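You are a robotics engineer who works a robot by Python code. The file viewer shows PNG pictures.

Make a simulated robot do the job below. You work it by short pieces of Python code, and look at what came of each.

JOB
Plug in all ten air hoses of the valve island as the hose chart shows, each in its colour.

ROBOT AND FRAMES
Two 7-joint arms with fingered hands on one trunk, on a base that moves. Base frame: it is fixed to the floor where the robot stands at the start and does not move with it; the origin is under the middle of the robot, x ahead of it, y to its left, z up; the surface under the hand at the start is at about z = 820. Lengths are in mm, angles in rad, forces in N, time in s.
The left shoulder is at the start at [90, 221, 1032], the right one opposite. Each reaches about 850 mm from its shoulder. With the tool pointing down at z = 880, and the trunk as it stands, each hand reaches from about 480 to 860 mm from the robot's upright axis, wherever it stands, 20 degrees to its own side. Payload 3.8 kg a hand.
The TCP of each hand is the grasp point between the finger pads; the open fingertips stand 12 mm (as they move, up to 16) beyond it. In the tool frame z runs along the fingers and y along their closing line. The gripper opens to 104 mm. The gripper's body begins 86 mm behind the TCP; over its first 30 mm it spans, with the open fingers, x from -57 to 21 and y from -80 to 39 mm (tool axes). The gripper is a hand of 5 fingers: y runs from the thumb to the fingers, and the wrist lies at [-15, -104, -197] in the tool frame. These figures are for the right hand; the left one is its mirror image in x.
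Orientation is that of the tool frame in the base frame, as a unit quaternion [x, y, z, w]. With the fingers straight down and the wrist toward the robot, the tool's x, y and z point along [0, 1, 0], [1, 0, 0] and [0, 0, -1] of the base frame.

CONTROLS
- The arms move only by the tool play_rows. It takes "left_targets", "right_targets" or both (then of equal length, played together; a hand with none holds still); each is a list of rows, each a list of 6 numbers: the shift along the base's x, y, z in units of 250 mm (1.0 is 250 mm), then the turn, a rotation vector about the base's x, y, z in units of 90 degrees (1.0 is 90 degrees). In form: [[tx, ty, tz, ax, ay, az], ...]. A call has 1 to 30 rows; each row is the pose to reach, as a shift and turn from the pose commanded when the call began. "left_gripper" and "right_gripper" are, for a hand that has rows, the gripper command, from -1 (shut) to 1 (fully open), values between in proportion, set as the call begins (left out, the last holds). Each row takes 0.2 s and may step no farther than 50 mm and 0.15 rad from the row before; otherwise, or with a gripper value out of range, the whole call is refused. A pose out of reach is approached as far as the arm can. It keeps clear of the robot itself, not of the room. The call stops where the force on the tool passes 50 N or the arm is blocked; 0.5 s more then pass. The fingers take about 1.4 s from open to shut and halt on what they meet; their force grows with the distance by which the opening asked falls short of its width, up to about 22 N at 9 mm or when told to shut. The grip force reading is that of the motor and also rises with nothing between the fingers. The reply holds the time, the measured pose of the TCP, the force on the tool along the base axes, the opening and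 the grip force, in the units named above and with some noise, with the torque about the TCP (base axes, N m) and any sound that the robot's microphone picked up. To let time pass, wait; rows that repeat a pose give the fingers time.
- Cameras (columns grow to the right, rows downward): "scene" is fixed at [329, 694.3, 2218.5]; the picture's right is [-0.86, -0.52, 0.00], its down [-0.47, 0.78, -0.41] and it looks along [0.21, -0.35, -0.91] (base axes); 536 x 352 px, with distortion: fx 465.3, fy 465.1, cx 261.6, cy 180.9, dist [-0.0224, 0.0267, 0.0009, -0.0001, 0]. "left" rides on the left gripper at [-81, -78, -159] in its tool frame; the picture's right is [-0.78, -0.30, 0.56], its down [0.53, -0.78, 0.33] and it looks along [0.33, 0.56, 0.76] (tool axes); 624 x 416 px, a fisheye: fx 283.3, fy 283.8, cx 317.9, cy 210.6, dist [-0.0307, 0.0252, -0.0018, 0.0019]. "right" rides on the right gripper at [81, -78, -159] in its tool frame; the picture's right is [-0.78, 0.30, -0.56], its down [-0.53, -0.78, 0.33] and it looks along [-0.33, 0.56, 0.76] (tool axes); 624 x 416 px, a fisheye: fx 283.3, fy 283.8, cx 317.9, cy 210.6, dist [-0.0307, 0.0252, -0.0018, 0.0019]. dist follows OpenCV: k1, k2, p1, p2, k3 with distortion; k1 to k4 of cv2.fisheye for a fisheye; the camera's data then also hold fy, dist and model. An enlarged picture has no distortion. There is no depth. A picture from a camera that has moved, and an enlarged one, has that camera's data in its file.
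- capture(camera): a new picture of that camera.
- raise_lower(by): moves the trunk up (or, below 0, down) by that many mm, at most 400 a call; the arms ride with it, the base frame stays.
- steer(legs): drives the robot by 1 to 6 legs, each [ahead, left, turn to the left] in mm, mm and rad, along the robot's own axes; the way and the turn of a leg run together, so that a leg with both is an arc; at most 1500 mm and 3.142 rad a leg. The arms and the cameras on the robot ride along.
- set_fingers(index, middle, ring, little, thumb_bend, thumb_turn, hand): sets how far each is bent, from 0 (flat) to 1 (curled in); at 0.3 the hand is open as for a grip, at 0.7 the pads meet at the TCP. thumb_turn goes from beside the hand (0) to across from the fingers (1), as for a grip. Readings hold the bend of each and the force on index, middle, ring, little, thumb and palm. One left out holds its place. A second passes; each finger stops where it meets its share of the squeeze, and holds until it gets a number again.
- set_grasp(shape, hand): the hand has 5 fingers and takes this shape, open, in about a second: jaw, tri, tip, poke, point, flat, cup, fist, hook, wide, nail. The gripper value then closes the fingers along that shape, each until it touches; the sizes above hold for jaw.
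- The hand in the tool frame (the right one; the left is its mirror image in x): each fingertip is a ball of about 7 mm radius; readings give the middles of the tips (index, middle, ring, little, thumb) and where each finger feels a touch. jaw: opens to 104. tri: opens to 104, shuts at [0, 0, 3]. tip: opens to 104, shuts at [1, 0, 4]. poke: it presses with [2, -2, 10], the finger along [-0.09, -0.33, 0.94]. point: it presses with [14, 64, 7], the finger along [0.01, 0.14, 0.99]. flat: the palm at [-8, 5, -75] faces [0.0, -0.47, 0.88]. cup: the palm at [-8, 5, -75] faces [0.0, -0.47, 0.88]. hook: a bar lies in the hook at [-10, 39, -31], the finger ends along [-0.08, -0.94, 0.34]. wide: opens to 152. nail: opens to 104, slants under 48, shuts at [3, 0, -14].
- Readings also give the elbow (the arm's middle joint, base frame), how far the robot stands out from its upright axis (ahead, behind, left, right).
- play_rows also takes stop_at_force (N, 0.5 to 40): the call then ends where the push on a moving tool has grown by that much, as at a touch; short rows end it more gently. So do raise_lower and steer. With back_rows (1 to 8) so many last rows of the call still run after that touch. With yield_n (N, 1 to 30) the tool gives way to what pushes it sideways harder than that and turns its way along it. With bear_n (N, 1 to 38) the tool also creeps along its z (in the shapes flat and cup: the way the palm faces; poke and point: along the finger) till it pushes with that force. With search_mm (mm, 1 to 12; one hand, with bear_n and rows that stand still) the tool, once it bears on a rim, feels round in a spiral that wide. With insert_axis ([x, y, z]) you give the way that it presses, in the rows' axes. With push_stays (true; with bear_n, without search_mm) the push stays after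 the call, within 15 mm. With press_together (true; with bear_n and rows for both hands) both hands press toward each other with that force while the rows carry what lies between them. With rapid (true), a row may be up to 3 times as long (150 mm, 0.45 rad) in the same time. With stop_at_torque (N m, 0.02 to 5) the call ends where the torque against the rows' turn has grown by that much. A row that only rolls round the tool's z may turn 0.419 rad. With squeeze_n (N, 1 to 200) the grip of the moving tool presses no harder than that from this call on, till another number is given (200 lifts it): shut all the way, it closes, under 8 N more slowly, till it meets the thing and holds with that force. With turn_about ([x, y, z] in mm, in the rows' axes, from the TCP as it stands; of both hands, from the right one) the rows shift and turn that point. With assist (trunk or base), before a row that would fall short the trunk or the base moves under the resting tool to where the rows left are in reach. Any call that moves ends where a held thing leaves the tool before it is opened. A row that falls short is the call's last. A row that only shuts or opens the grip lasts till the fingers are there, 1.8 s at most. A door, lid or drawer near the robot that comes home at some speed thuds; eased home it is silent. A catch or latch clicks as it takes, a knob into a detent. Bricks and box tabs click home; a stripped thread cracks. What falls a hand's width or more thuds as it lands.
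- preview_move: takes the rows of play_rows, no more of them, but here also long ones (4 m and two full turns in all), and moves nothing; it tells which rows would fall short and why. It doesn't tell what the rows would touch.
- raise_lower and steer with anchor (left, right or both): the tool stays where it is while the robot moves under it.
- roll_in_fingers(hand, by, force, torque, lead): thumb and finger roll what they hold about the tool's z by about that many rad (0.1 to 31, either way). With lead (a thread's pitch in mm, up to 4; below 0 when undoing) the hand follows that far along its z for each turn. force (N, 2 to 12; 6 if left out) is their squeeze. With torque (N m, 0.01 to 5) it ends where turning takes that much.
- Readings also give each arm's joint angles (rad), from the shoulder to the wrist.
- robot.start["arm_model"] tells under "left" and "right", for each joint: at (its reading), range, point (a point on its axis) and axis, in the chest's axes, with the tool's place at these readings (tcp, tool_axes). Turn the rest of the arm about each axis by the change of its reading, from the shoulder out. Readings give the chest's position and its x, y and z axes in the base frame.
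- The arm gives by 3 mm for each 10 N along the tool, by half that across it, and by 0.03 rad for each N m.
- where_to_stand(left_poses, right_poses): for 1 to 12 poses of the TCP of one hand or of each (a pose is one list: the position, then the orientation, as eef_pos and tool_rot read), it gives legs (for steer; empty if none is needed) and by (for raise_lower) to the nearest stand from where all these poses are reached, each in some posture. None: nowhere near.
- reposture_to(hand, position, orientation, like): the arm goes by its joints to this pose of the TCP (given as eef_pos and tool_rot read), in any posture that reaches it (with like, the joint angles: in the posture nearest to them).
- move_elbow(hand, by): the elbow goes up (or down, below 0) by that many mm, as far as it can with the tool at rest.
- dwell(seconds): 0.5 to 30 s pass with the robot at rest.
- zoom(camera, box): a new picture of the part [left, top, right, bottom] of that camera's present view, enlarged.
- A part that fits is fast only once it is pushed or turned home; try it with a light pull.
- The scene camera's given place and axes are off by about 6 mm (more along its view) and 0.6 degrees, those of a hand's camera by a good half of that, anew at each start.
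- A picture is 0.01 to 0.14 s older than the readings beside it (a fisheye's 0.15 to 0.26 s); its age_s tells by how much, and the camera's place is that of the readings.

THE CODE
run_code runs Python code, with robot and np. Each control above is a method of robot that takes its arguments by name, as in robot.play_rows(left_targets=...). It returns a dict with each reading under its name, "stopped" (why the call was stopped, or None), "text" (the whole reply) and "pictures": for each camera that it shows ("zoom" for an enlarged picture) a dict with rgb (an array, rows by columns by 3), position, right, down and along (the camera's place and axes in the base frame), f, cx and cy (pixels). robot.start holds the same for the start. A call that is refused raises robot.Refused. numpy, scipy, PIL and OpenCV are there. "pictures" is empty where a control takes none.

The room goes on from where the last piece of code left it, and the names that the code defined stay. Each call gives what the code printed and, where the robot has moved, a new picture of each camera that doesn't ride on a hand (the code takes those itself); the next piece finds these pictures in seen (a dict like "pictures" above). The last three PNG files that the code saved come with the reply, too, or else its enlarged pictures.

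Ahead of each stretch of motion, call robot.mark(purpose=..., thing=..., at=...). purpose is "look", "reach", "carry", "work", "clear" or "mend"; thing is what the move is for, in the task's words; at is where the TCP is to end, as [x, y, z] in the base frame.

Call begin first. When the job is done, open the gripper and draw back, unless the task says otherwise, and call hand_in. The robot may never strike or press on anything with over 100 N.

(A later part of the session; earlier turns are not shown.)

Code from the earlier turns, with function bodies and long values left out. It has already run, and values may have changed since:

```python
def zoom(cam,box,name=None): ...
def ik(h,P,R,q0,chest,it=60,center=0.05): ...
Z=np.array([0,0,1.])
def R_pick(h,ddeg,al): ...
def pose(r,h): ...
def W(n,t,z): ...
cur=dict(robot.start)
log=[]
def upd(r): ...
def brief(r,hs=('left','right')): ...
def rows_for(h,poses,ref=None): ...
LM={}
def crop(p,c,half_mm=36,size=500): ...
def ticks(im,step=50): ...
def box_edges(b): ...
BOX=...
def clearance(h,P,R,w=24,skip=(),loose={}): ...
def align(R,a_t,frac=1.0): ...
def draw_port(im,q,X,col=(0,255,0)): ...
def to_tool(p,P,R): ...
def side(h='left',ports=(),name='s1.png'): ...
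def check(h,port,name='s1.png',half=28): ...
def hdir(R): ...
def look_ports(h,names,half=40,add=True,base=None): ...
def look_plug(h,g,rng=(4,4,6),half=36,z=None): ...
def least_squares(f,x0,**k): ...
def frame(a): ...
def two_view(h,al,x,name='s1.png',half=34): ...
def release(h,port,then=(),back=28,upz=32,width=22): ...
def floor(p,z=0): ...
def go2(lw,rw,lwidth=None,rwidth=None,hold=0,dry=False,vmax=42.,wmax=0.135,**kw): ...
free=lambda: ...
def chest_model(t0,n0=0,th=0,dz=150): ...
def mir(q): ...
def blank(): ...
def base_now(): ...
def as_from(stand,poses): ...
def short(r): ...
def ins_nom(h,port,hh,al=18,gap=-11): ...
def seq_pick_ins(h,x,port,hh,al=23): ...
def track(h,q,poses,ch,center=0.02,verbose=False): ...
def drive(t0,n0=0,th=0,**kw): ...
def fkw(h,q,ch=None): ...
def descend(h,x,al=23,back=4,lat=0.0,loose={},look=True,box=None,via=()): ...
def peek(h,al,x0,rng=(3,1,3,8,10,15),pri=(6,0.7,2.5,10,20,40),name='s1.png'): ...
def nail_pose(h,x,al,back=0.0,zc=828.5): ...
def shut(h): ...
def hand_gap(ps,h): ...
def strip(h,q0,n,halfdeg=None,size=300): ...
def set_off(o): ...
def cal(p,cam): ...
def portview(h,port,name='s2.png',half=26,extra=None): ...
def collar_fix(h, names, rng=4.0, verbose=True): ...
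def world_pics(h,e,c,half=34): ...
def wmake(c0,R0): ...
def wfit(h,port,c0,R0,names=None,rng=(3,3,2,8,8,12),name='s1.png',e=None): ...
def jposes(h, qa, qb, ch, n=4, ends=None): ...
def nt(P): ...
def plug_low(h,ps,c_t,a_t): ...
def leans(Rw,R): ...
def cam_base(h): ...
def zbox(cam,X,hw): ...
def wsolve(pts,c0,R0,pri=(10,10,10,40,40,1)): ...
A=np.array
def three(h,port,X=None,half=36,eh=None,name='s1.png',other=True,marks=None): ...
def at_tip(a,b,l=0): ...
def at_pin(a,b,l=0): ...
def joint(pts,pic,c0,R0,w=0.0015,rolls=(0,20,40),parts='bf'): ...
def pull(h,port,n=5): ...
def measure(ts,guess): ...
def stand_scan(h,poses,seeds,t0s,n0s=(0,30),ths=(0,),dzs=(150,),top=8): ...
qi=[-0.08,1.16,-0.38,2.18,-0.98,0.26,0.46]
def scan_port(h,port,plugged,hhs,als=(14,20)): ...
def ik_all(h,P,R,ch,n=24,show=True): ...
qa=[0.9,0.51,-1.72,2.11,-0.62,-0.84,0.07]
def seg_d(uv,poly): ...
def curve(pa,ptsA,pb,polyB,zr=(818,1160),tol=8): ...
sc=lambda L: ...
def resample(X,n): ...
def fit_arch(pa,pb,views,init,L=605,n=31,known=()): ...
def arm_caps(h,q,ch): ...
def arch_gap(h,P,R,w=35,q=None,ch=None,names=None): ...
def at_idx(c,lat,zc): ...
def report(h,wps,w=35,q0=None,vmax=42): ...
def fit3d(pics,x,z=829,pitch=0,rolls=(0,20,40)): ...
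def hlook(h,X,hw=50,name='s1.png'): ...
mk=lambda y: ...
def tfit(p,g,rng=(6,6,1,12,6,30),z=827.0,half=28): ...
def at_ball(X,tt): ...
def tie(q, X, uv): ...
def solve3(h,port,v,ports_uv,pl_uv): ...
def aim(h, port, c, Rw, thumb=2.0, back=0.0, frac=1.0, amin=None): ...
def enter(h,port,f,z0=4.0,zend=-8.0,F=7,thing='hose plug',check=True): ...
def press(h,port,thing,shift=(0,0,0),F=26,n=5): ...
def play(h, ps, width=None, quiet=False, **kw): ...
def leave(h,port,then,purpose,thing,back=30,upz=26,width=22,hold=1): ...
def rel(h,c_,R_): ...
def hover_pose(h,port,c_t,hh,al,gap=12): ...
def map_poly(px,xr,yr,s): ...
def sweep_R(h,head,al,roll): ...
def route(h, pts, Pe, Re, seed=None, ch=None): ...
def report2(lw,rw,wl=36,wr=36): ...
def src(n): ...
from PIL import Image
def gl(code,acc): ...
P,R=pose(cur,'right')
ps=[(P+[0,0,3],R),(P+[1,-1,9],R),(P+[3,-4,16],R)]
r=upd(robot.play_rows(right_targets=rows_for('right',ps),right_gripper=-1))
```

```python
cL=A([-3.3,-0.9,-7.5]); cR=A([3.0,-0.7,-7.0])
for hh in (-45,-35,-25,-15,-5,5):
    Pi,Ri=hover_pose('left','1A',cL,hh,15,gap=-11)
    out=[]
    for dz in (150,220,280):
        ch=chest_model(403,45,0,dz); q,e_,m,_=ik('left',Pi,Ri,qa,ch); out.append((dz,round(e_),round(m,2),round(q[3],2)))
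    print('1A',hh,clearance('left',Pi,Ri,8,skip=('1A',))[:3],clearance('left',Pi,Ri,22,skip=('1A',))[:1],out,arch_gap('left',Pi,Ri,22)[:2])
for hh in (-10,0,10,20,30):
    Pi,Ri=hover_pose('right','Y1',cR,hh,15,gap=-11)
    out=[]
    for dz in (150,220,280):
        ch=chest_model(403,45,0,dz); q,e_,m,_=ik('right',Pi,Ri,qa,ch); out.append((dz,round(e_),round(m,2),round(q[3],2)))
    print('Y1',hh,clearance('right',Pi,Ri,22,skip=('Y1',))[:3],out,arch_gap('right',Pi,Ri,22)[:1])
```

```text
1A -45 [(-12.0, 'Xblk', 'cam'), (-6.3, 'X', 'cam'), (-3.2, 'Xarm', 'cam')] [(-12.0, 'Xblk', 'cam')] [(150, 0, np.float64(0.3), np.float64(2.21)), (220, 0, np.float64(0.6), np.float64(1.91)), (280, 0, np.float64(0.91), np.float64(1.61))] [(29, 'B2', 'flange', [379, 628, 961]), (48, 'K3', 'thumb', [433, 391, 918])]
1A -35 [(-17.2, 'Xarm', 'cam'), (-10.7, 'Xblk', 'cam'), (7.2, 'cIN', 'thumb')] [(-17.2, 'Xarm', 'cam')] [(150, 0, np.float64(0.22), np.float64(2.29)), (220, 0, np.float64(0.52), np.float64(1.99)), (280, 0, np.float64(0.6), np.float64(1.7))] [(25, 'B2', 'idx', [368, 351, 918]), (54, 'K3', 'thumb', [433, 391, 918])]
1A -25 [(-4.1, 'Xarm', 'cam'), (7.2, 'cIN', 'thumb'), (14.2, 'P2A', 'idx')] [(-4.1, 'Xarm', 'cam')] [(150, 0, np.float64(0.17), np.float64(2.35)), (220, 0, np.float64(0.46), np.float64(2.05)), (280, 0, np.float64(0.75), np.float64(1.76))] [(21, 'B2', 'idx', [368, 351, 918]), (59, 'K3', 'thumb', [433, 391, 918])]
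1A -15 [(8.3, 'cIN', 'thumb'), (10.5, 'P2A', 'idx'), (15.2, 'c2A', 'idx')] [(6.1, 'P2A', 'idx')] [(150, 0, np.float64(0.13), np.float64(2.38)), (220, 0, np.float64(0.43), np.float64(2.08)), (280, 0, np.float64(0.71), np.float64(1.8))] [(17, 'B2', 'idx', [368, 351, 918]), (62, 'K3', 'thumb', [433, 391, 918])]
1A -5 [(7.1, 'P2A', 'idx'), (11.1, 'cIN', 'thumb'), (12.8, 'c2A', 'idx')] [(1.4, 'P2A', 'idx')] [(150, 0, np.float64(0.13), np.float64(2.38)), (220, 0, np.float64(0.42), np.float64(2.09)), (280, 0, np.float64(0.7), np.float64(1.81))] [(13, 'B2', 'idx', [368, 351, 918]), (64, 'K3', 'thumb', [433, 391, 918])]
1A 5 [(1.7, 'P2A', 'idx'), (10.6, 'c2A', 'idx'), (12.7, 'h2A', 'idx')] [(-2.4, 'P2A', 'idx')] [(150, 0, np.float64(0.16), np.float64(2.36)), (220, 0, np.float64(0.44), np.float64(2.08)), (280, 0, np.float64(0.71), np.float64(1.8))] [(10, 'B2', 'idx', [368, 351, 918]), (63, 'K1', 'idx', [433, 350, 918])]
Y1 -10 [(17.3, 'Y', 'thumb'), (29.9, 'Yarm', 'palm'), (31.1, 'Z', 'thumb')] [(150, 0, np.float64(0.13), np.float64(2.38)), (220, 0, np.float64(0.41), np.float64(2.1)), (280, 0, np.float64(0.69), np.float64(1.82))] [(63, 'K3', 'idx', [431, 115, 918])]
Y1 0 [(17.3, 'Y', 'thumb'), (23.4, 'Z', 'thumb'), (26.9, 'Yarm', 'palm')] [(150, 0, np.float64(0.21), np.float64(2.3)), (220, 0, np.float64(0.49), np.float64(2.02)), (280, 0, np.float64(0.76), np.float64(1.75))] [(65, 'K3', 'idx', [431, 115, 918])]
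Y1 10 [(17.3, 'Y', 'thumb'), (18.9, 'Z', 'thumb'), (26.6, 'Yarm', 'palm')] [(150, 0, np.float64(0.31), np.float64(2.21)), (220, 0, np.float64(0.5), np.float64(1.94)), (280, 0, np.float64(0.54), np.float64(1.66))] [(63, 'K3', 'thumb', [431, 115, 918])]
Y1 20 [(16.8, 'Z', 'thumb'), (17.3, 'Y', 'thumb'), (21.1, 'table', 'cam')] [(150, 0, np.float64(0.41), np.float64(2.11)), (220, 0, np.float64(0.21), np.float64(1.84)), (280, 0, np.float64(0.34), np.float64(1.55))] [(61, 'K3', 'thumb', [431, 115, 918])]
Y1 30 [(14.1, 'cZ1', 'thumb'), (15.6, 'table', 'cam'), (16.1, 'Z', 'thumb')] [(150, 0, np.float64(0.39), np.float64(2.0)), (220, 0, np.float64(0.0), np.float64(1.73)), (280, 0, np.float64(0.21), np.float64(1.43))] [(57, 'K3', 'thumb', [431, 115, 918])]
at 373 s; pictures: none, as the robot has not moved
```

```python
HL=hover_pose('left','1A',cL,-16,15,gap=14); HR=hover_pose('right','Y1',cR,5,15,gap=14)
print(nt(HL[0]),nt(HR[0]))
for dz in (280,320):
    ch=chest_model(403,45,0,dz); print(dz,ch[0].round() if isinstance(ch,(tuple,list)) else ch)
    for n_,t_,z_ in ((600,410,1075),(540,410,1075),(480,410,1065),(430,408,1050),(390,406,1025),(362,404,990),(360,400,950)):
        q,e_,m,_=ik('left',W(n_,t_,z_),HL[1],qa,ch); print(' L',n_,z_,round(e_),round(m,2),q.round(2),arch_gap('left',W(n_,t_,z_),HL[1],8,q,ch)[:2])
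    for n_,t_,z_ in ((600,110,1075),(500,105,1060),(420,105,1020),(372,110,970)):
        q,e_,m,_=ik('right',W(n_,t_,z_),HR[1],qa,ch); print(' R',n_,z_,round(e_),round(m,2),q.round(2),arch_gap('right',W(n_,t_,z_),HR[1],8,q,ch)[:1])
```

```text
[376, 389, 922] [374, 117, 922]
280 [  63.  398. 1339.]
 L 600 1075 0 0.87 [ 0.92  0.74 -1.42  1.65 -0.66  0.02  0.38] [(2, 'B2', 'boom', [463, 547, 1068]), (63, 'K1', 'cam', [476, 602, 980])]
 L 540 1075 0 0.63 [ 0.92  0.86 -1.5   1.89 -0.64 -0.12  0.35] [(22, 'B2', 'thumb', [521, 493, 1057]), (66, 'K3', 'idx', [473, 369, 1009])]
 L 480 1065 0 0.44 [ 0.84  0.95 -1.53  2.07 -0.7  -0.24  0.33] [(44, 'B2', 'thumb', [486, 458, 1019]), (53, 'K3', 'idx', [460, 377, 1007])]
 L 430 1050 0 0.33 [ 0.73  1.   -1.55  2.18 -0.8  -0.33  0.33] [(48, 'B2', 'thumb', [439, 416, 997]), (55, 'K3', 'idx', [444, 389, 997])]
 L 390 1025 0 0.3 [ 0.6   1.   -1.57  2.22 -0.98 -0.39  0.38] [(51, 'B2', 'idx', [417, 388, 986]), (65, 'K3', 'idx', [440, 391, 991])]
 L 362 990 0 0.35 [ 0.48  0.98 -1.58  2.17 -1.2  -0.43  0.49] [(51, 'B2', 'idx', [388, 364, 964]), (78, 'K3', 'thumb', [434, 395, 978])]
 L 360 950 0 0.48 [ 0.42  0.91 -1.58  2.03 -1.4  -0.43  0.65] [(38, 'B2', 'idx', [377, 356, 949]), (75, 'K3', 'thumb', [431, 397, 955])]
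 R 600 1075 0 0.93 [ 0.13  0.95 -0.33  1.58 -0.91  0.57  0.39] [(69, 'K3', 'idx', [552, 213, 1038])]
 R 500 1060 0 0.36 [ 0.91  1.52 -1.64  1.89 -2.51 -0.47  2.28] [(61, 'K3', 'idx', [486, 162, 1002])]
 R 420 1020 0 0.51 [ 0.52  1.62 -1.49  2.   -2.3  -0.62  1.94] [(64, 'K3', 'idx', [454, 133, 971])]
 R 372 970 0 0.56 [ 0.44  1.56 -1.61  1.96 -2.23 -0.75  1.74] [(77, 'K3', 'idx', [437, 122, 938])]
320 [  48.  401. 1382.]
 L 600 1075 0 1.01 [ 0.62  0.61 -1.14  1.47 -0.96  0.18  0.45] [(2, 'B2', 'boom', [463, 547, 1068]), (63, 'K1', 'cam', [476, 602, 980])]
 L 540 1075 0 0.79 [ 0.63  0.76 -1.3   1.73 -1.   -0.01  0.55] [(22, 'B2', 'thumb', [521, 493, 1057]), (66, 'K3', 'idx', [473, 369, 1009])]
 L 480 1065 0 0.6 [ 0.63  0.87 -1.43  1.91 -1.05 -0.17  0.59] [(44, 'B2', 'thumb', [486, 458, 1019]), (53, 'K3', 'idx', [460, 377, 1007])]
 L 430 1050 0 0.49 [ 0.58  0.92 -1.51  2.02 -1.11 -0.28  0.57] [(48, 'B2', 'thumb', [439, 416, 997]), (55, 'K3', 'idx', [444, 389, 997])]
 L 390 1025 0 0.47 [ 0.49  0.93 -1.55  2.04 -1.25 -0.35  0.62] [(51, 'B2', 'idx', [417, 388, 986]), (65, 'K3', 'idx', [440, 391, 991])]
 L 362 990 0 0.53 [ 0.4   0.9  -1.57  1.99 -1.44 -0.41  0.73] [(51, 'B2', 'idx', [388, 364, 964]), (78, 'K3', 'thumb', [434, 395, 978])]
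 L 360 950 0 0.67 [ 0.37  0.82 -1.6   1.84 -1.63 -0.45  0.89] [(38, 'B2', 'idx', [377, 356, 949]), (75, 'K3', 'thumb', [431, 397, 955])]
 R 600 1075 0 0.5 [ 1.24  1.1  -2.05  1.41 -2.36 -0.59  2.34] [(69, 'K3', 'idx', [552, 213, 1038])]
 R 500 1060 0 0.47 [ 0.96  1.38 -1.82  1.74 -2.39 -0.55  2.16] [(61, 'K3', 'idx', [486, 162, 1002])]
 R 420 1020 0 0.57 [ 0.59  1.47 -1.65  1.84 -2.29 -0.66  1.91] [(64, 'K3', 'idx', [454, 133, 971])]
 R 372 970 0 0.64 [ 0.44  1.41 -1.69  1.78 -2.22 -0.79  1.74] [(77, 'K3', 'idx', [437, 122, 938])]
at 373 s; pictures: none, as the robot has not moved
```

```python
PRc,RRc=pose(cur,'right'); PLc,RLc=pose(cur,'left')
R1=R_pick('right',175,12)
rw=[(W(552,245,865),RRc),(W(570,185,900),R1),(W(582,125,935),R1)]
lw=[(W(572,405,935),R_pick('left',175,17))]
report('right',rw,w=7); report('left',lw,w=7)
```

```text
arches [(8, 'K3', 'cam', [510, 187, 1017], 0), (117, 'K1', 'idx', [433, 350, 918], 0), (170, 'B2', 'palm', [412, 383, 983], 0)]
fixed [(38.6, 'table', 'idx', 0), (71.2, 'sol', 'idx', 0), (80.1, 'islbase', 'idx', 0)] other hand 64 q end [ 1.17  0.55 -0.67  0.8   1.5  -1.88 -1.42]
6 rows: every row is in reach
arches [(18, 'B2', 'arm', [490, 536, 1074], 0), (49, 'K1', 'thumb', [515, 423, 912], 0), (67, 'K3', 'idx', [533, 312, 998], 1)]
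fixed [(106.2, 'table', 'idx', 0), (115.1, 'sol', 'thumb', 0), (125.2, 'P1B', 'thumb', 0)] other hand 62 q end [ 1.12  0.18 -0.76  1.01  1.42 -1.59 -0.8 ]
2 rows: every row is in reach
at 373 s; pictures: scene
```

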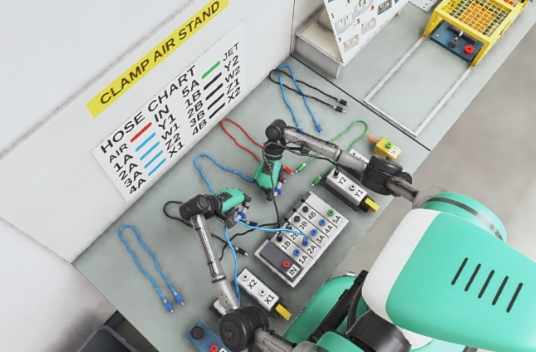

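```python
R1=R_pick('right',175,7)
rw=[(W(552,243,865),RRc),(W(566,182,900),R1),(W(574,122,935),R1)]
robot.mark(purpose='carry',thing='blue hose (both ends) to 1A and Y1',at=[float(v) for v in HL[0]])
r=go2(lw,rw,vmax=36)
if not r['stopped']:
    r=upd(robot.raise_lower(by=130)); brief(r); print(r['text'].split('\n')[0])
cL2,aL,xL=peek('left',15,(2,0,-4,0,0,0),rng=(4,2,4,20,25,30),name='s1.png')
cR2,aR,xR=peek('right',15,(2,0,-5,0,0,0),rng=(4,2,4,20,25,30),name='s2.png')
```

```text
t 375.1 stopped None
  left pos [633.6, 301.5, 934.0] F [-0.2, -0.5, -0.2] w 7.2 ff [11.1, 0.1, 0.1, 0.0, 10.0, 0.0] q [1.11, 0.17, -0.73, 1.0, 1.4, -1.6, -0.82]
  right pos [587.2, 25.0, 933.9] F [-0.7, 0.0, -0.1] w 6.9 ff [10.2, 0.0, 0.0, 0.0, 9.1, 0.0] q [1.02, 0.59, -0.49, 1.01, 1.43, -1.87, -1.4]
  > left_touch: [[-0.1, 4.8, -8.8], -, -, -, [-2.3, -8.5, -11.1]]
  > right_touch: [[1.5, 5.1, -9.9], -, -, -, [2.2, -8.3, -10.2]]
  > left joints allow a turn about the tool's z of: [0.349, -2.967]
  > right joints allow a turn about the tool's z of: [2.618, -0.524]
t 377.3 stopped None
  left pos [634.5, 300.8, 1062.1] F [0.9, -0.5, -0.6] w 7.1 ff [10.4, 0.0, 0.1, 0.1, 9.4, 0.1] q [1.05, 0.02, -0.52, 0.8, 1.17, -1.67, -0.94]
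  right pos [586.8, 24.0, 1062.4] F [-0.5, 0.0, 0.4] w 6.7 ff [11.2, 0.1, 0.0, 0.0, 9.7, 0.0] q [1.0, 0.46, -0.35, 0.84, 1.21, -1.92, -1.5]
  > left_touch: [[-0.3, 5.2, -9.1], -, -, -, [-1.5, -8.5, -11.4]]
  > right_touch: [[1.5, 5.4, -9.5], -, -, -, [3.1, -9.0, -9.6]]
time: 377.3
in hand [ 0.9 -0.4 -6.6 -0.2 -2.1  5.7] score 0.33 centre [-2.3 -1.1 -5.9] axis [-0.975 -0.004  0.223] alpha 12.9
in hand [ 1.7 -0.1 -6.5 -1.2 -2.3 32.2] score 0.18 centre [ 3.2 -0.6 -5.8] axis [0.975 0.02  0.22 ] alpha 12.7
at 379 s; pictures: scene, s1.png, s2.png
```

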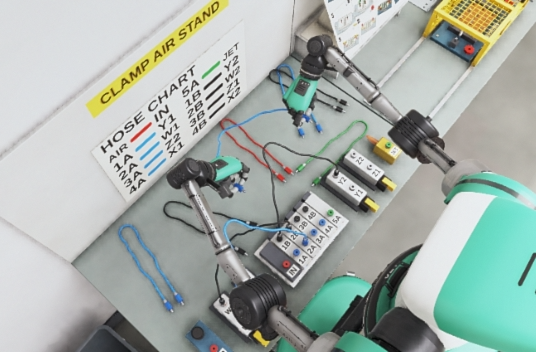

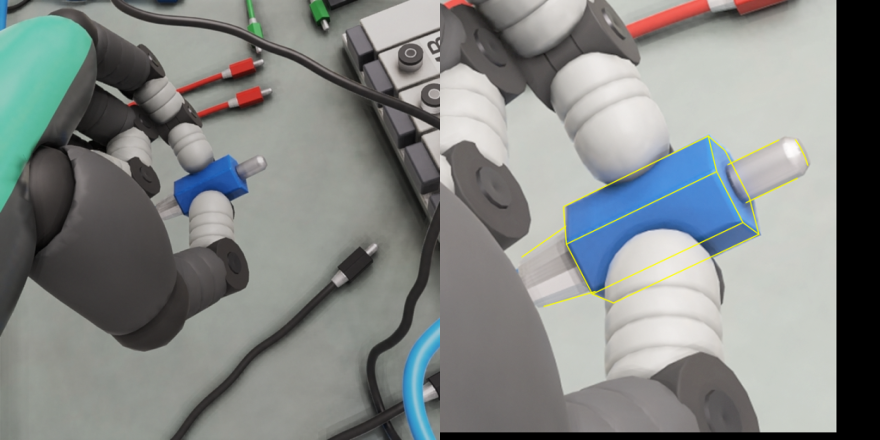

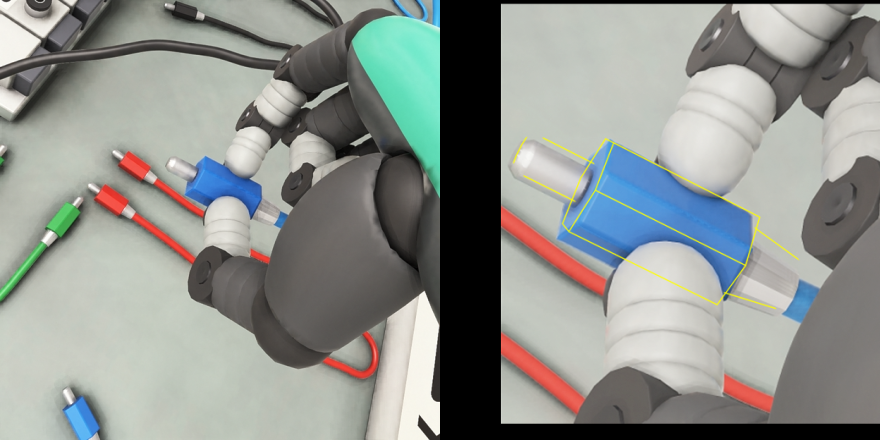

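```python
cL=A([-2.8,-1.0,-6.8]); cR=A([3.0,-0.7,-6.5])
HL=hover_pose('left','1A',cL,-16,13.5,gap=14); HR=hover_pose('right','Y1',cR,5,13,gap=14)
wl=route('left',[(W(572,410,1074),0.5)],W(530,410,1070),HL[1],seed=qa)
wl+=[(W(470,410,1056),HL[1]),(W(420,408,1038),HL[1]),(W(384,404,1005),HL[1]),(W(370,398,960),HL[1]),HL]
wr=route('right',[(W(568,116,1070),0.5)],W(525,110,1060),HR[1],seed=qi)
wr+=[(W(465,106,1040),HR[1]),(W(412,108,1012),HR[1]),(W(382,113,968),HR[1]),HR]
report('left',wl,w=7); report('right',wr,w=7)
r=go2(wl,wr,dry=True,hold=1)
```

```text
left end [ 0.92  0.92 -1.48  2.01 -0.7  -0.19  0.33] 0 0.51
right end [-0.37  1.    0.06  1.9  -0.74  0.49  0.17] 0 0.61
arches [(17, 'B2', 'idx', [369, 351, 924], 25), (46, 'K3', 'idx', [454, 382, 1006], 20), (72, 'K1', 'idx', [433, 351, 925], 25)]
fixed [(15.4, 'P2A', 'idx', 25), (21.8, 'Xarm', 'cam', 25), (22.8, 'h2A', 'idx', 25)] other hand 166 q end [-0.27  0.59 -0.74  1.94 -0.86  0.11 -0.37]
26 rows: every row is in reach
arches [(52, 'K3', 'idx', [505, 182, 1014], 19), (159, 'B2', 'cam', [402, 375, 976], 11), (167, 'K1', 'cam', [440, 358, 953], 11)]
fixed [(30.2, 'cY1', 'thumb', 27), (41.3, 'Zarm', 'cam', 27), (42.1, 'Z', 'thumb', 27)] other hand 151 q end [-0.8   0.76  0.09  1.84 -0.44  0.67 -0.53]
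28 rows: every row is in reach
28 rows: ['every row is in reach']
at 379 s; pictures: scene
```

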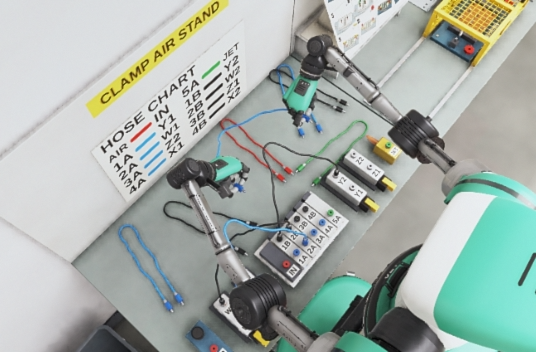

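```python
robot.mark(purpose='carry',thing='blue hose (both ends) to 1A and Y1',at=[float(v) for v in HL[0]])
r=go2(wl[:3],wr[:3])
cL2,aL,xL=peek('left',13,(1,0,-5,0,0,0),rng=(4,2,4,20,25,30),name='s1.png')
cR2,aR,xR=peek('right',13,(2,0,-5,0,0,0),rng=(4,2,4,20,25,30),name='s2.png')
z_=zoom('scene',[150,60,420,290]); Image.fromarray(z_['rgb']).resize((1100,int(1100*z_['rgb'].shape[0]/z_['rgb'].shape[1])),Image.LANCZOS).save('s3.png')
```

```text
t 383.9 stopped None
  left pos [531.7, 324.1, 1056.8] F [0.6, 0.1, 0.3] w 6.8 ff [10.5, 0.0, 0.0, 0.0, 10.1, 0.0] q [0.45, 0.94, -1.12, 2.16, -0.27, -0.19, -0.35]
  right pos [475.7, 26.3, 1041.1] F [-0.2, 0.3, -0.6] w 6.4 ff [14.6, 0.1, 0.0, 0.0, 15.0, 0.0] q [-0.83, 1.23, 0.23, 2.0, 0.03, 0.45, -0.54]
  > left_touch: [[-1.9, 5.7, -8.9], -, -, -, [-1.7, -9.1, -9.0]]
  > right_touch: [[0.8, 5.0, -8.7], -, -, -, [0.9, -8.6, -9.1]]
  > left joints allow a turn about the tool's z of: [3.316, -1.396]
  > right joints allow a turn about the tool's z of: [2.793, -0.349]
in hand [  1.9  -0.5  -6.   -0.6  -6.8 -14.6] score 0.33 centre [-3.7 -1.2 -6.3] axis [-0.994 -0.01   0.108] alpha 6.2
in hand [ 2.4  1.4 -6.2 -4.8  7.2 18. ] score 0.32 centre [ 4.1 -2.1 -5.9] axis [0.935 0.083 0.345] alpha 20.2
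at 385 s; pictures: scene, s1.png, s2.png, s3.png
```

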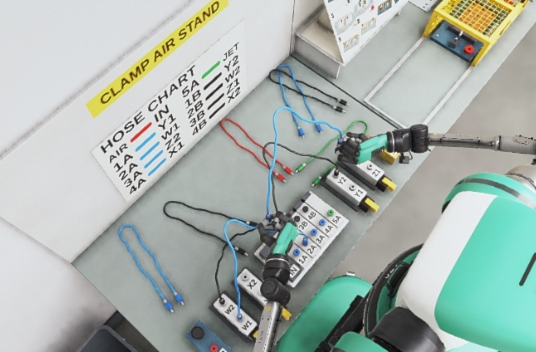

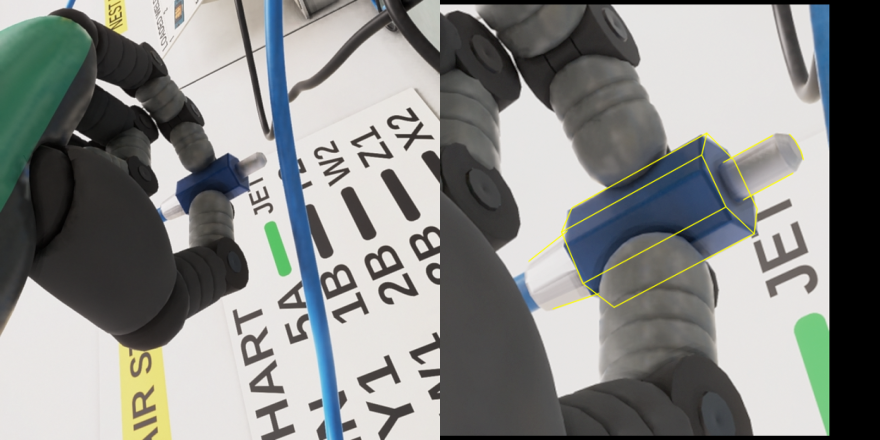

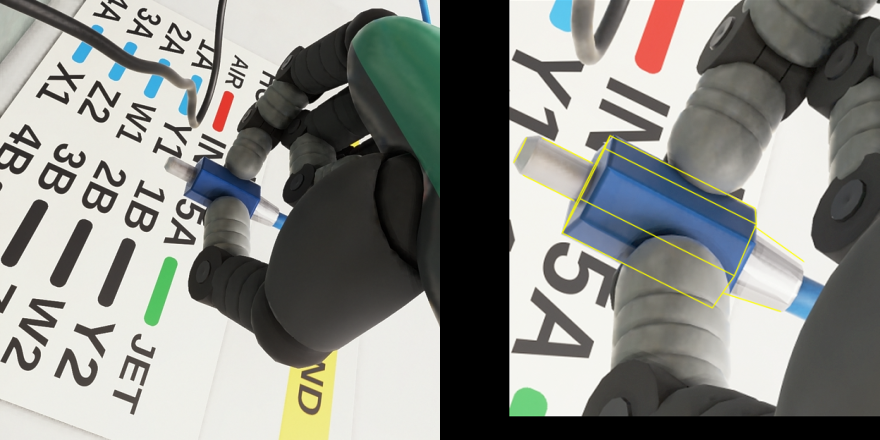

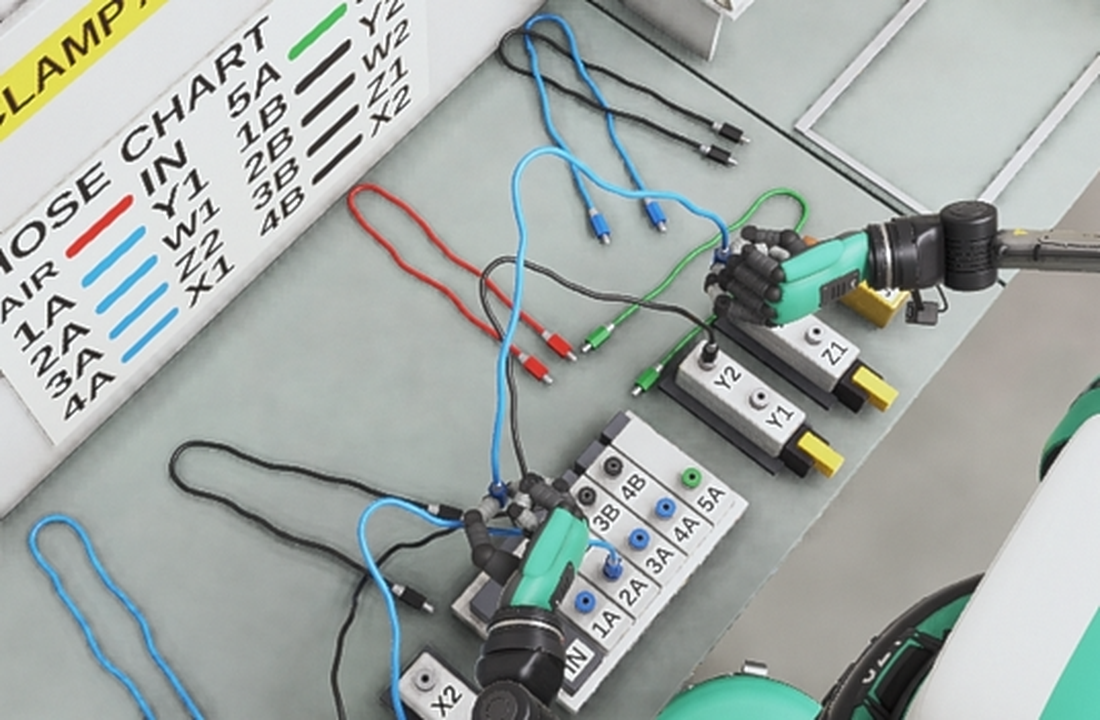

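```python
r=go2(wl[3:],wr[3:],hold=1,vmax=32)
v3=three('left','1A',LM['1A']+[0,0,22],half=38,name='s1.png')
v3r=three('right','Y1',LM['Y1']+[0,0,22],half=38,name='s2.png')
```

```text
t 386.5 stopped None
  left pos [435.3, 321.9, 923.0] F [-1.2, -0.7, -0.5] w 6.8 ff [10.1, 0.1, 0.0, 0.0, 10.0, 0.0] q [-0.26, 0.6, -0.75, 1.94, -0.76, 0.1, -0.47]
  right pos [387.2, 51.7, 923.5] F [-0.1, 0.9, 0.2] w 6.5 ff [9.1, 0.1, 0.0, 0.0, 9.4, 0.0] q [-0.8, 0.93, -0.03, 1.82, -0.1, 0.64, -0.79]
  > left_touch: [[-1.2, 4.7, -9.3], -, -, -, [-2.3, -8.9, -9.1]]
  > right_touch: [[-0.4, 5.0, -9.8], -, -, -, [2.6, -9.0, -8.8]]
  > left joints allow a turn about the tool's z of: [2.967, -1.047]
  > right joints allow a turn about the tool's z of: [4.189, -3.665]
at 388 s; pictures: scene, s1.png, s2.png
```

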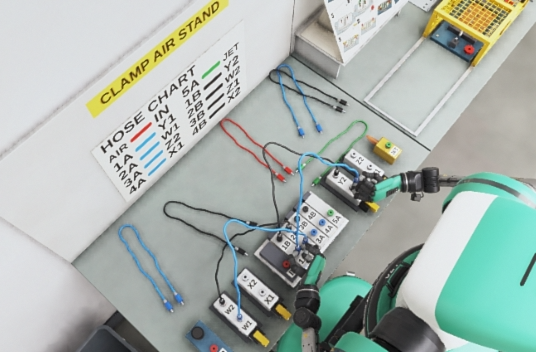

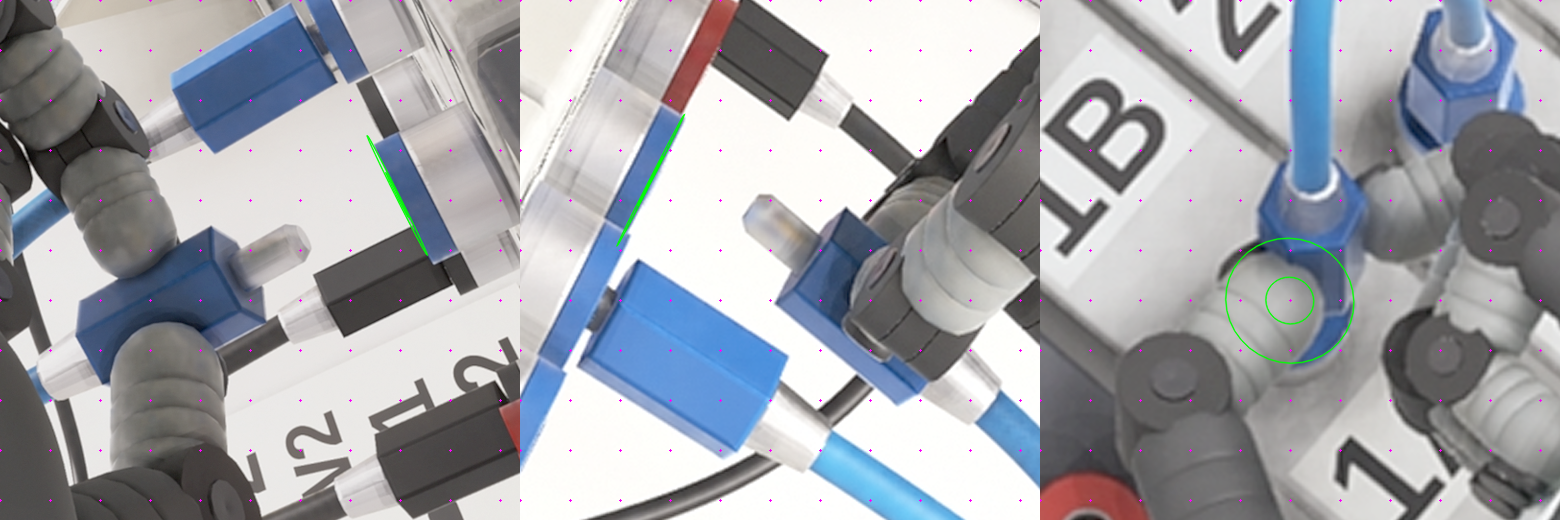

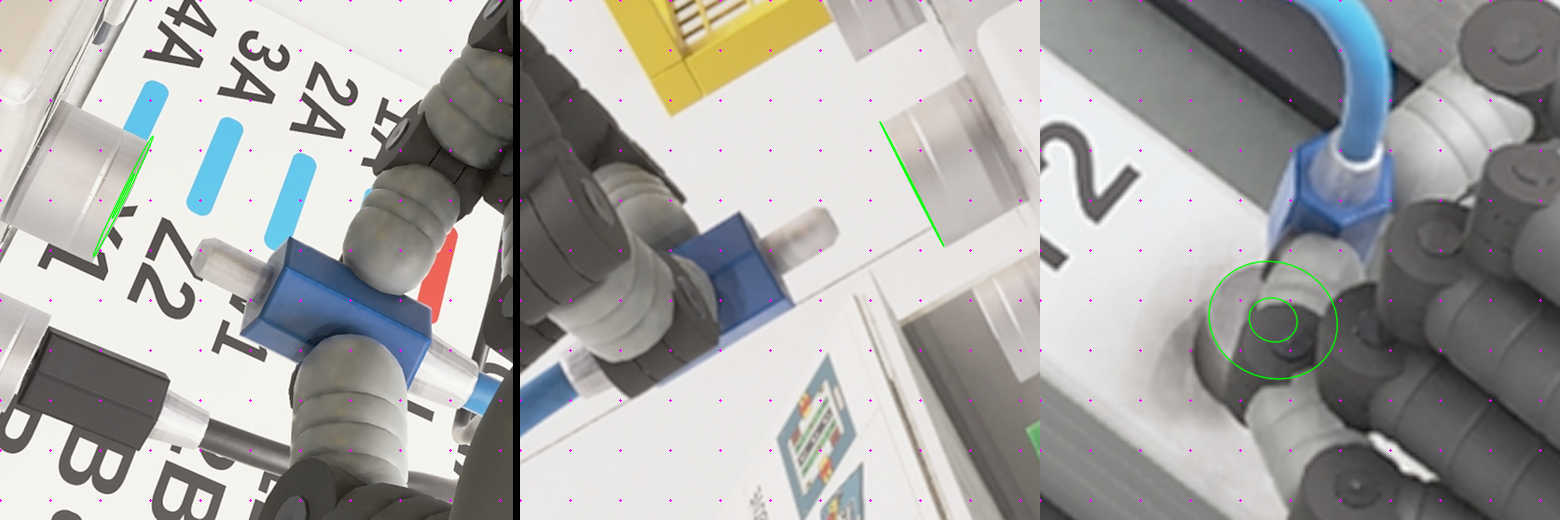

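```python
cw,Rw=solve3('left','1A',v3,[(402,203),(131,180),None],[[(307,238),(238,273),None,(44,381)],[(231,204),(292,255),None,(468,408)],[None,None,None,None]])
cw2,Rw2=solve3('right','Y1',v3r,[(123,196),(391,184),None],[[(194,254),(266,287),None,(477,388)],[(316,220),(247,257),None,(54,385)],[None,None,None,None]])
for hh_,c_,R_ in (('left',cw,Rw),('right',cw2,Rw2)):
    P,R=pose(cur,hh_); print(hh_,'in tool',(R.T@(c_-P)).round(1),(R.T@R_[:,0]).round(3))
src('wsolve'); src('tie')
```

```text
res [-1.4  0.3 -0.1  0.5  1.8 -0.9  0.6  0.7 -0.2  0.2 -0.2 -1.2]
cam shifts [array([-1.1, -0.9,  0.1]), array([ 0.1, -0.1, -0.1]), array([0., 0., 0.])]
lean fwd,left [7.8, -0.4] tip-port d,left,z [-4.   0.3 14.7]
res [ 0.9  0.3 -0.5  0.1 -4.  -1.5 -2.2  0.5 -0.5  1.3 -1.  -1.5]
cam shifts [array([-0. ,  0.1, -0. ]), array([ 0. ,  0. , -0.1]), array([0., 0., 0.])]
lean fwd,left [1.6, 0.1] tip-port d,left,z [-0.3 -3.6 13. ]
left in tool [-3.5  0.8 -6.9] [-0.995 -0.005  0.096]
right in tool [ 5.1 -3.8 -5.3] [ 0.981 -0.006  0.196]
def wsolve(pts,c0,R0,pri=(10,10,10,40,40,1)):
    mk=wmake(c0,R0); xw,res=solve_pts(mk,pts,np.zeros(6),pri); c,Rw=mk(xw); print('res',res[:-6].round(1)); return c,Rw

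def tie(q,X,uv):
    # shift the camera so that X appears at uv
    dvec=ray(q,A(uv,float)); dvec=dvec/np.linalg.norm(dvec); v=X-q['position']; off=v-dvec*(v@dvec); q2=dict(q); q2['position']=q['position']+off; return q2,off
at 388 s; pictures: none, as the robot has not moved
```

```python
for fr in (1.0,0.7,0.4):
    f=aim('left','1A',cw,Rw,thumb=1.5,frac=fr); print(fr,clearance('left',*f(-11),8,skip=('1A',))[:4], clearance('left',*f(-11),22,skip=('1A',))[:2])
f2=aim('right','Y1',cw2,Rw2,thumb=1.5); print(clearance('right',*f2(-11),22,skip=('Y1',))[:3])
print(BOX['Xarm'],BOX['Xblk'])
```

```text
1.0 [(-0.0, 'table', 'cam'), (3.6, 'cIN', 'thumb'), (5.9, 'isl', 'thumb'), (13.4, 'P2A', 'idx')] [(-0.0, 'table', 'cam'), (2.8, 'cIN', 'thumb')]
0.7 [(4.6, 'cIN', 'thumb'), (4.6, 'table', 'cam'), (8.6, 'isl', 'thumb'), (12.5, 'P2A', 'idx')] [(4.0, 'cIN', 'thumb'), (4.6, 'table', 'cam')]
0.4 [(5.7, 'cIN', 'thumb'), (10.3, 'table', 'cam'), (11.3, 'isl', 'thumb'), (11.5, 'P2A', 'idx')] [(5.2, 'cIN', 'thumb'), (6.8, 'P2A', 'idx')]
[(18.9, 'Y', 'thumb'), (19.7, 'Z', 'thumb'), (25.0, 'Yarm', 'palm')]
(262, 308, 536, 556, 850, 868) (283, 317, 527, 565, 820, 855)
at 388 s; pictures: none, as the robot has not moved
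```

```python
f=aim('left','1A',cw,Rw,thumb=1.5,frac=0.55)
r=enter('left','1A',f,thing='blue hose plug')
v3=three('left','1A',LM['1A']+[0,0,10],half=34,name='s1.png')
```

```text
clear [(4.5, 'cIN', 'thumb', 6), (6.8, 'P2A', 'idx', 3), (7.3, 'table', 'cam', 6)]
t 389.6 stopped stopped in row 6 (left hand): the force on the tool changed by as much as was asked; the commanded pose now lies on the row's line, as far along as the tool got
  left pos [436.4, 319.7, 908.8] F [-0.2, 0.3, -1.2] w 6.6 ff [17.4, 0.0, 0.1, 0.0, 16.9, 0.0] q [-0.36, 0.45, -0.62, 1.82, -0.77, 0.3, -0.61]
  > left_touch: [[-1.5, 4.6, -9.4], -, -, -, [-0.7, -9.2, -8.5]]
  > right_touch: [[-0.6, 5.0, -7.8], -, -, -, [2.6, -9.4, -8.5]]
  > left joints allow a turn about the tool's z of: [3.142, -0.698]
  > stopped in row 6 (left hand): the force on the tool changed by as much as was asked; the commanded pose now lies on the row's line, as far along as the tool got
tip depth by the hand -0.2
at 391 s; pictures: scene, s1.png
```

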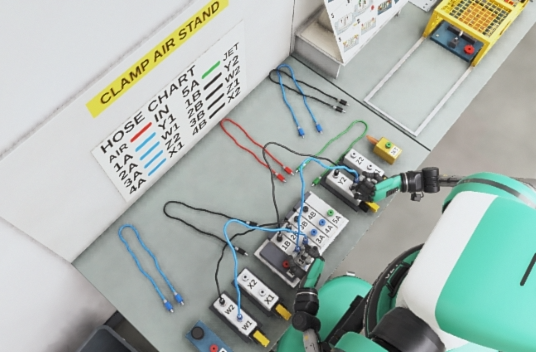

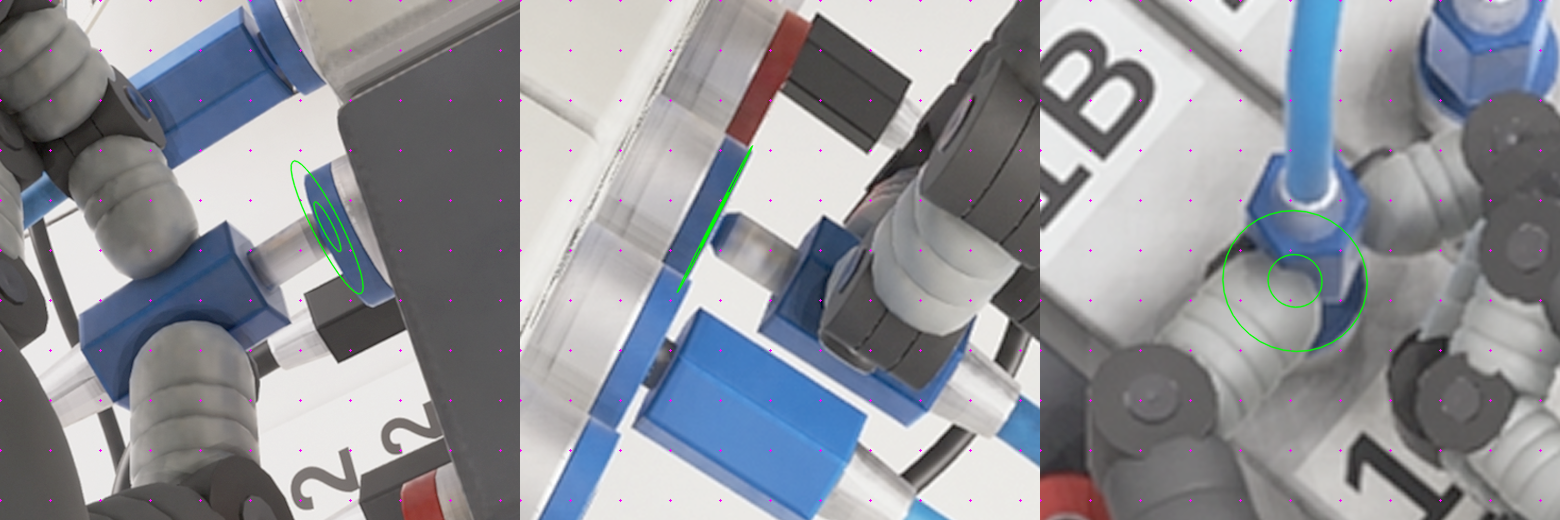

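```python
ims=[]
for q in v3[:2]:
    c2=crop(q,LM['1A']+[0,0,4],16,700); ims.append(ticks((255*(c2['rgb']/255.)**0.65).astype(np.uint8)))
vv=[crop(q,LM['1A']+[0,0,4],16,700) for q in v3[:2]]
Image.fromarray(np.hstack(ims)).save('s1.png')
cw,Rw=solve3('left','1A',v3,[(340,240),(195,217),None],[[(327,234),(250,272),None,None],[(197,225),(268,272),None,(488,410)],[None,None,None,None]])
```

```text
res [ 0.6 -0.6  2.2 -0.4  1.   0.4  1.4  0.1  0.6  0.3]
cam shifts [array([-1.9, -1.3,  0.7]), array([ 0.3, -0.2,  0. ]), array([0., 0., 0.])]
lean fwd,left [1.1, 0.9] tip-port d,left,z [ 0.4 -1.9  1.1]
at 391 s; pictures: s1.png
```

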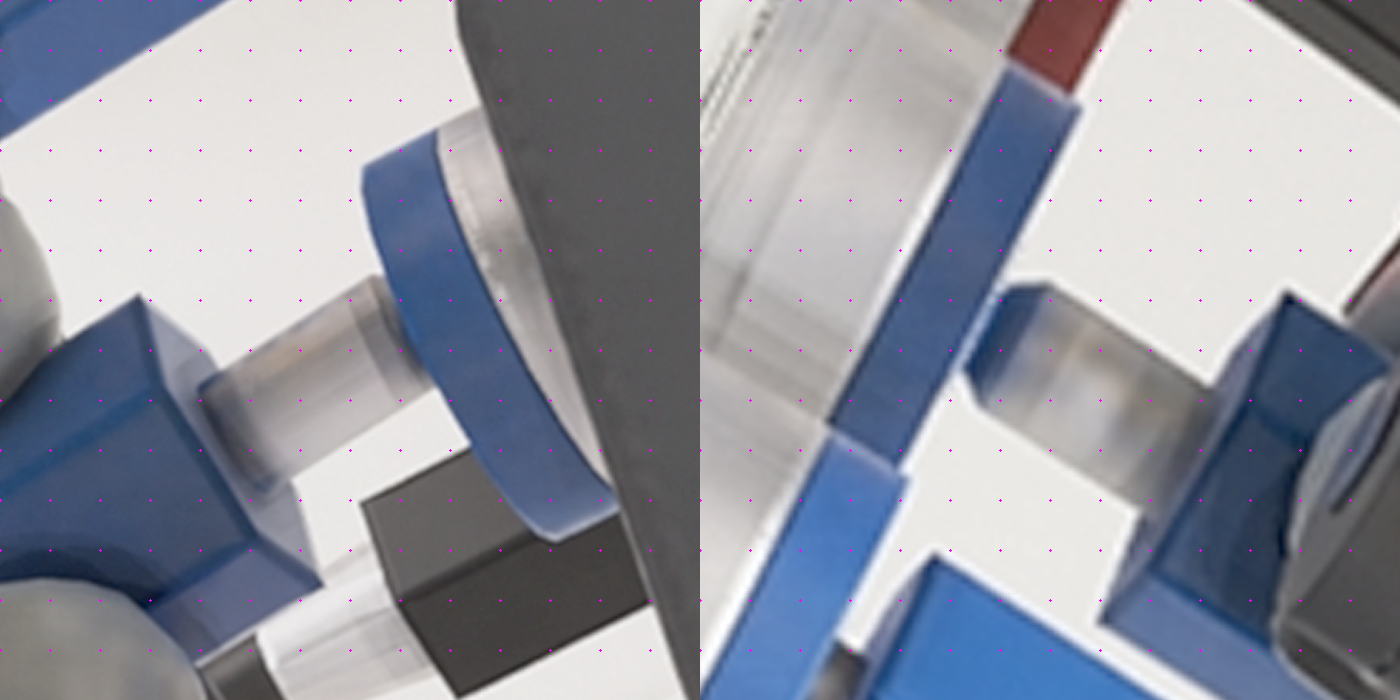

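```python
def side_shift(port,views,needs):
    # needs: mm the plug must move to the LEFT as seen from each camera
    M=[];
    for q in views:
        v=LM[port]-q['position']; v[2]=0; v/=np.linalg.norm(v); M.append(np.cross(Z,v)[:2])
    return np.r_[np.linalg.solve(A(M),A(needs)),0],A(M)
s_,M=side_shift('1A',v3[:2],[2.2,1.2]); P,R=pose(cur,'left'); d_=hdir(R); print(s_.round(2),M.round(2),'d,left',round(s_@d_,2),round(s_@np.cross(Z,d_),2))
```

```text
[0.48 2.98 0.  ] [[ 0.79  0.61]
 [-0.84  0.54]] d,left -0.87 2.88
at 391 s; pictures: none, as the robot has not moved
```

```python
P,R=pose(cur,'left'); s_=A([0.45,2.7,0])
ps=[(P+s_+[0,0,0.5],R),(P+s_+[0,0,-2],R),(P+s_+[0,0,-5.5],R),(P+s_+[0,0,-9],R)]
robot.mark(purpose='work',thing='blue hose plug into 1A',at=[float(v) for v in P+s_+[0,0,-12]])
r=play('left',ps,stop_at_force=7); print('dz',round(cur['left_eef_pos'][2]-P[2],1))
v3=three('left','1A',LM['1A']+[0,0,10],half=30,name='s1.png')
```

```text
t 392.3 stopped stopped in row 4 (left hand): the force on the tool changed by as much as was asked; the commanded pose now lies on the row's line, as far along as the tool got
  left pos [436.5, 323.3, 902.6] F [-0.9, -1.3, -2.0] w 6.7 ff [20.9, 0.1, 0.0, 0.0, 18.5, 0.0] q [-0.36, 0.44, -0.6, 1.8, -0.77, 0.32, -0.63]
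  > left_touch: [[-4.0, 5.0, -8.6], -, -, -, [-1.8, -7.9, -9.1]]
  > right_touch: [[1.0, 5.3, -8.3], -, -, -, [4.1, -8.8, -8.4]]
  > left joints allow a turn about the tool's z of: [3.142, -0.698]
  > stopped in row 4 (left hand): the force on the tool changed by as much as was asked; the commanded pose now lies on the row's line, as far along as the tool got
dz -6.2
at 393 s; pictures: scene, s1.png
```

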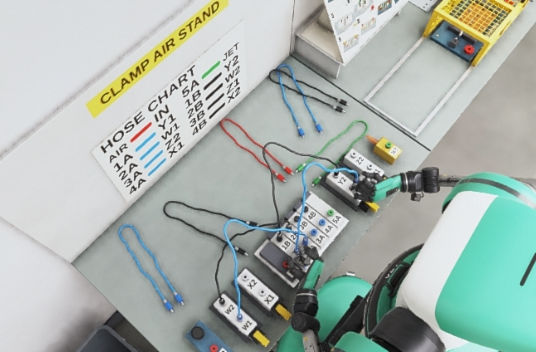

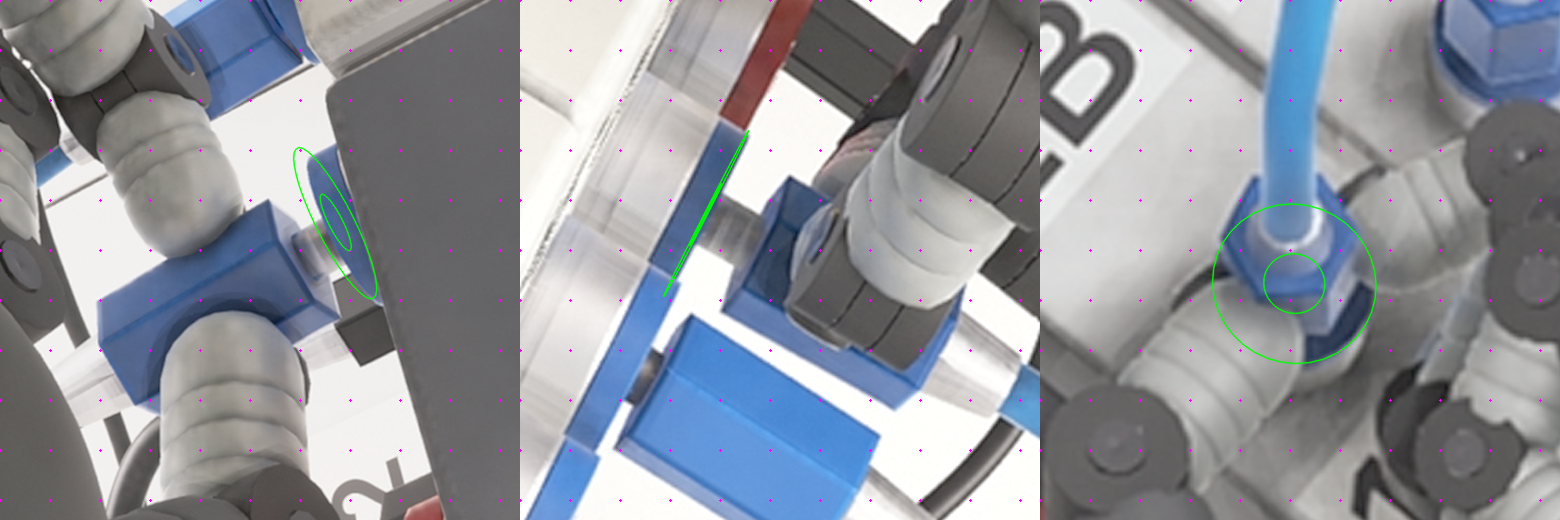

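```python
ok=press('left','1A','blue hose plug'); print(ok)
v3=three('left','1A',LM['1A']+[0,0,10],half=30,name='s1.png')
v3r=three('right','Y1',LM['Y1']+[0,0,16],half=30,name='s2.png')
```

```text
t 394.4 stopped None
  left pos [435.4, 321.6, 891.9] F [-1.7, -1.3, 17.0] w 7.0 ff [24.7, 0.0, 0.0, 0.0, 22.9, 0.1] q [-0.36, 0.4, -0.59, 1.74, -0.76, 0.37, -0.66]
  > left_mean force: [-1.64, -0.71, 12.66]
  > left_touch: [[-1.1, 5.1, -9.1], -, -, -, [1.8, -7.7, -9.4]]
  > right_mean force: [-0.12, 0.14, -0.17]
  > right_touch: [[0.8, 5.7, -7.7], -, -, -, [4.0, -8.6, -9.1]]
  > left joints allow a turn about the tool's z of: [2.967, -0.524]
  > heard: snap
t 395.6 stopped None
  left pos [435.7, 321.9, 897.0] F [-0.1, -3.4, -4.7] w 6.9 ff [23.6, 0.0, 0.0, 0.1, 20.1, 0.0] q [-0.36, 0.42, -0.6, 1.77, -0.76, 0.34, -0.64]
  > left_mean force: [-1.1, -3.81, -1.35]
  > left_touch: [[-2.2, 4.7, -9.1], -, -, -, [-1.7, -7.8, -8.7]]
  > right_mean force: [0.29, 0.18, -0.32]
  > right_touch: [[1.7, 5.2, -8.6], -, -, -, [4.4, -8.8, -9.6]]
  > left joints allow a turn about the tool's z of: [2.967, -0.698]
True
at 396 s; pictures: scene, s1.png, s2.png
```

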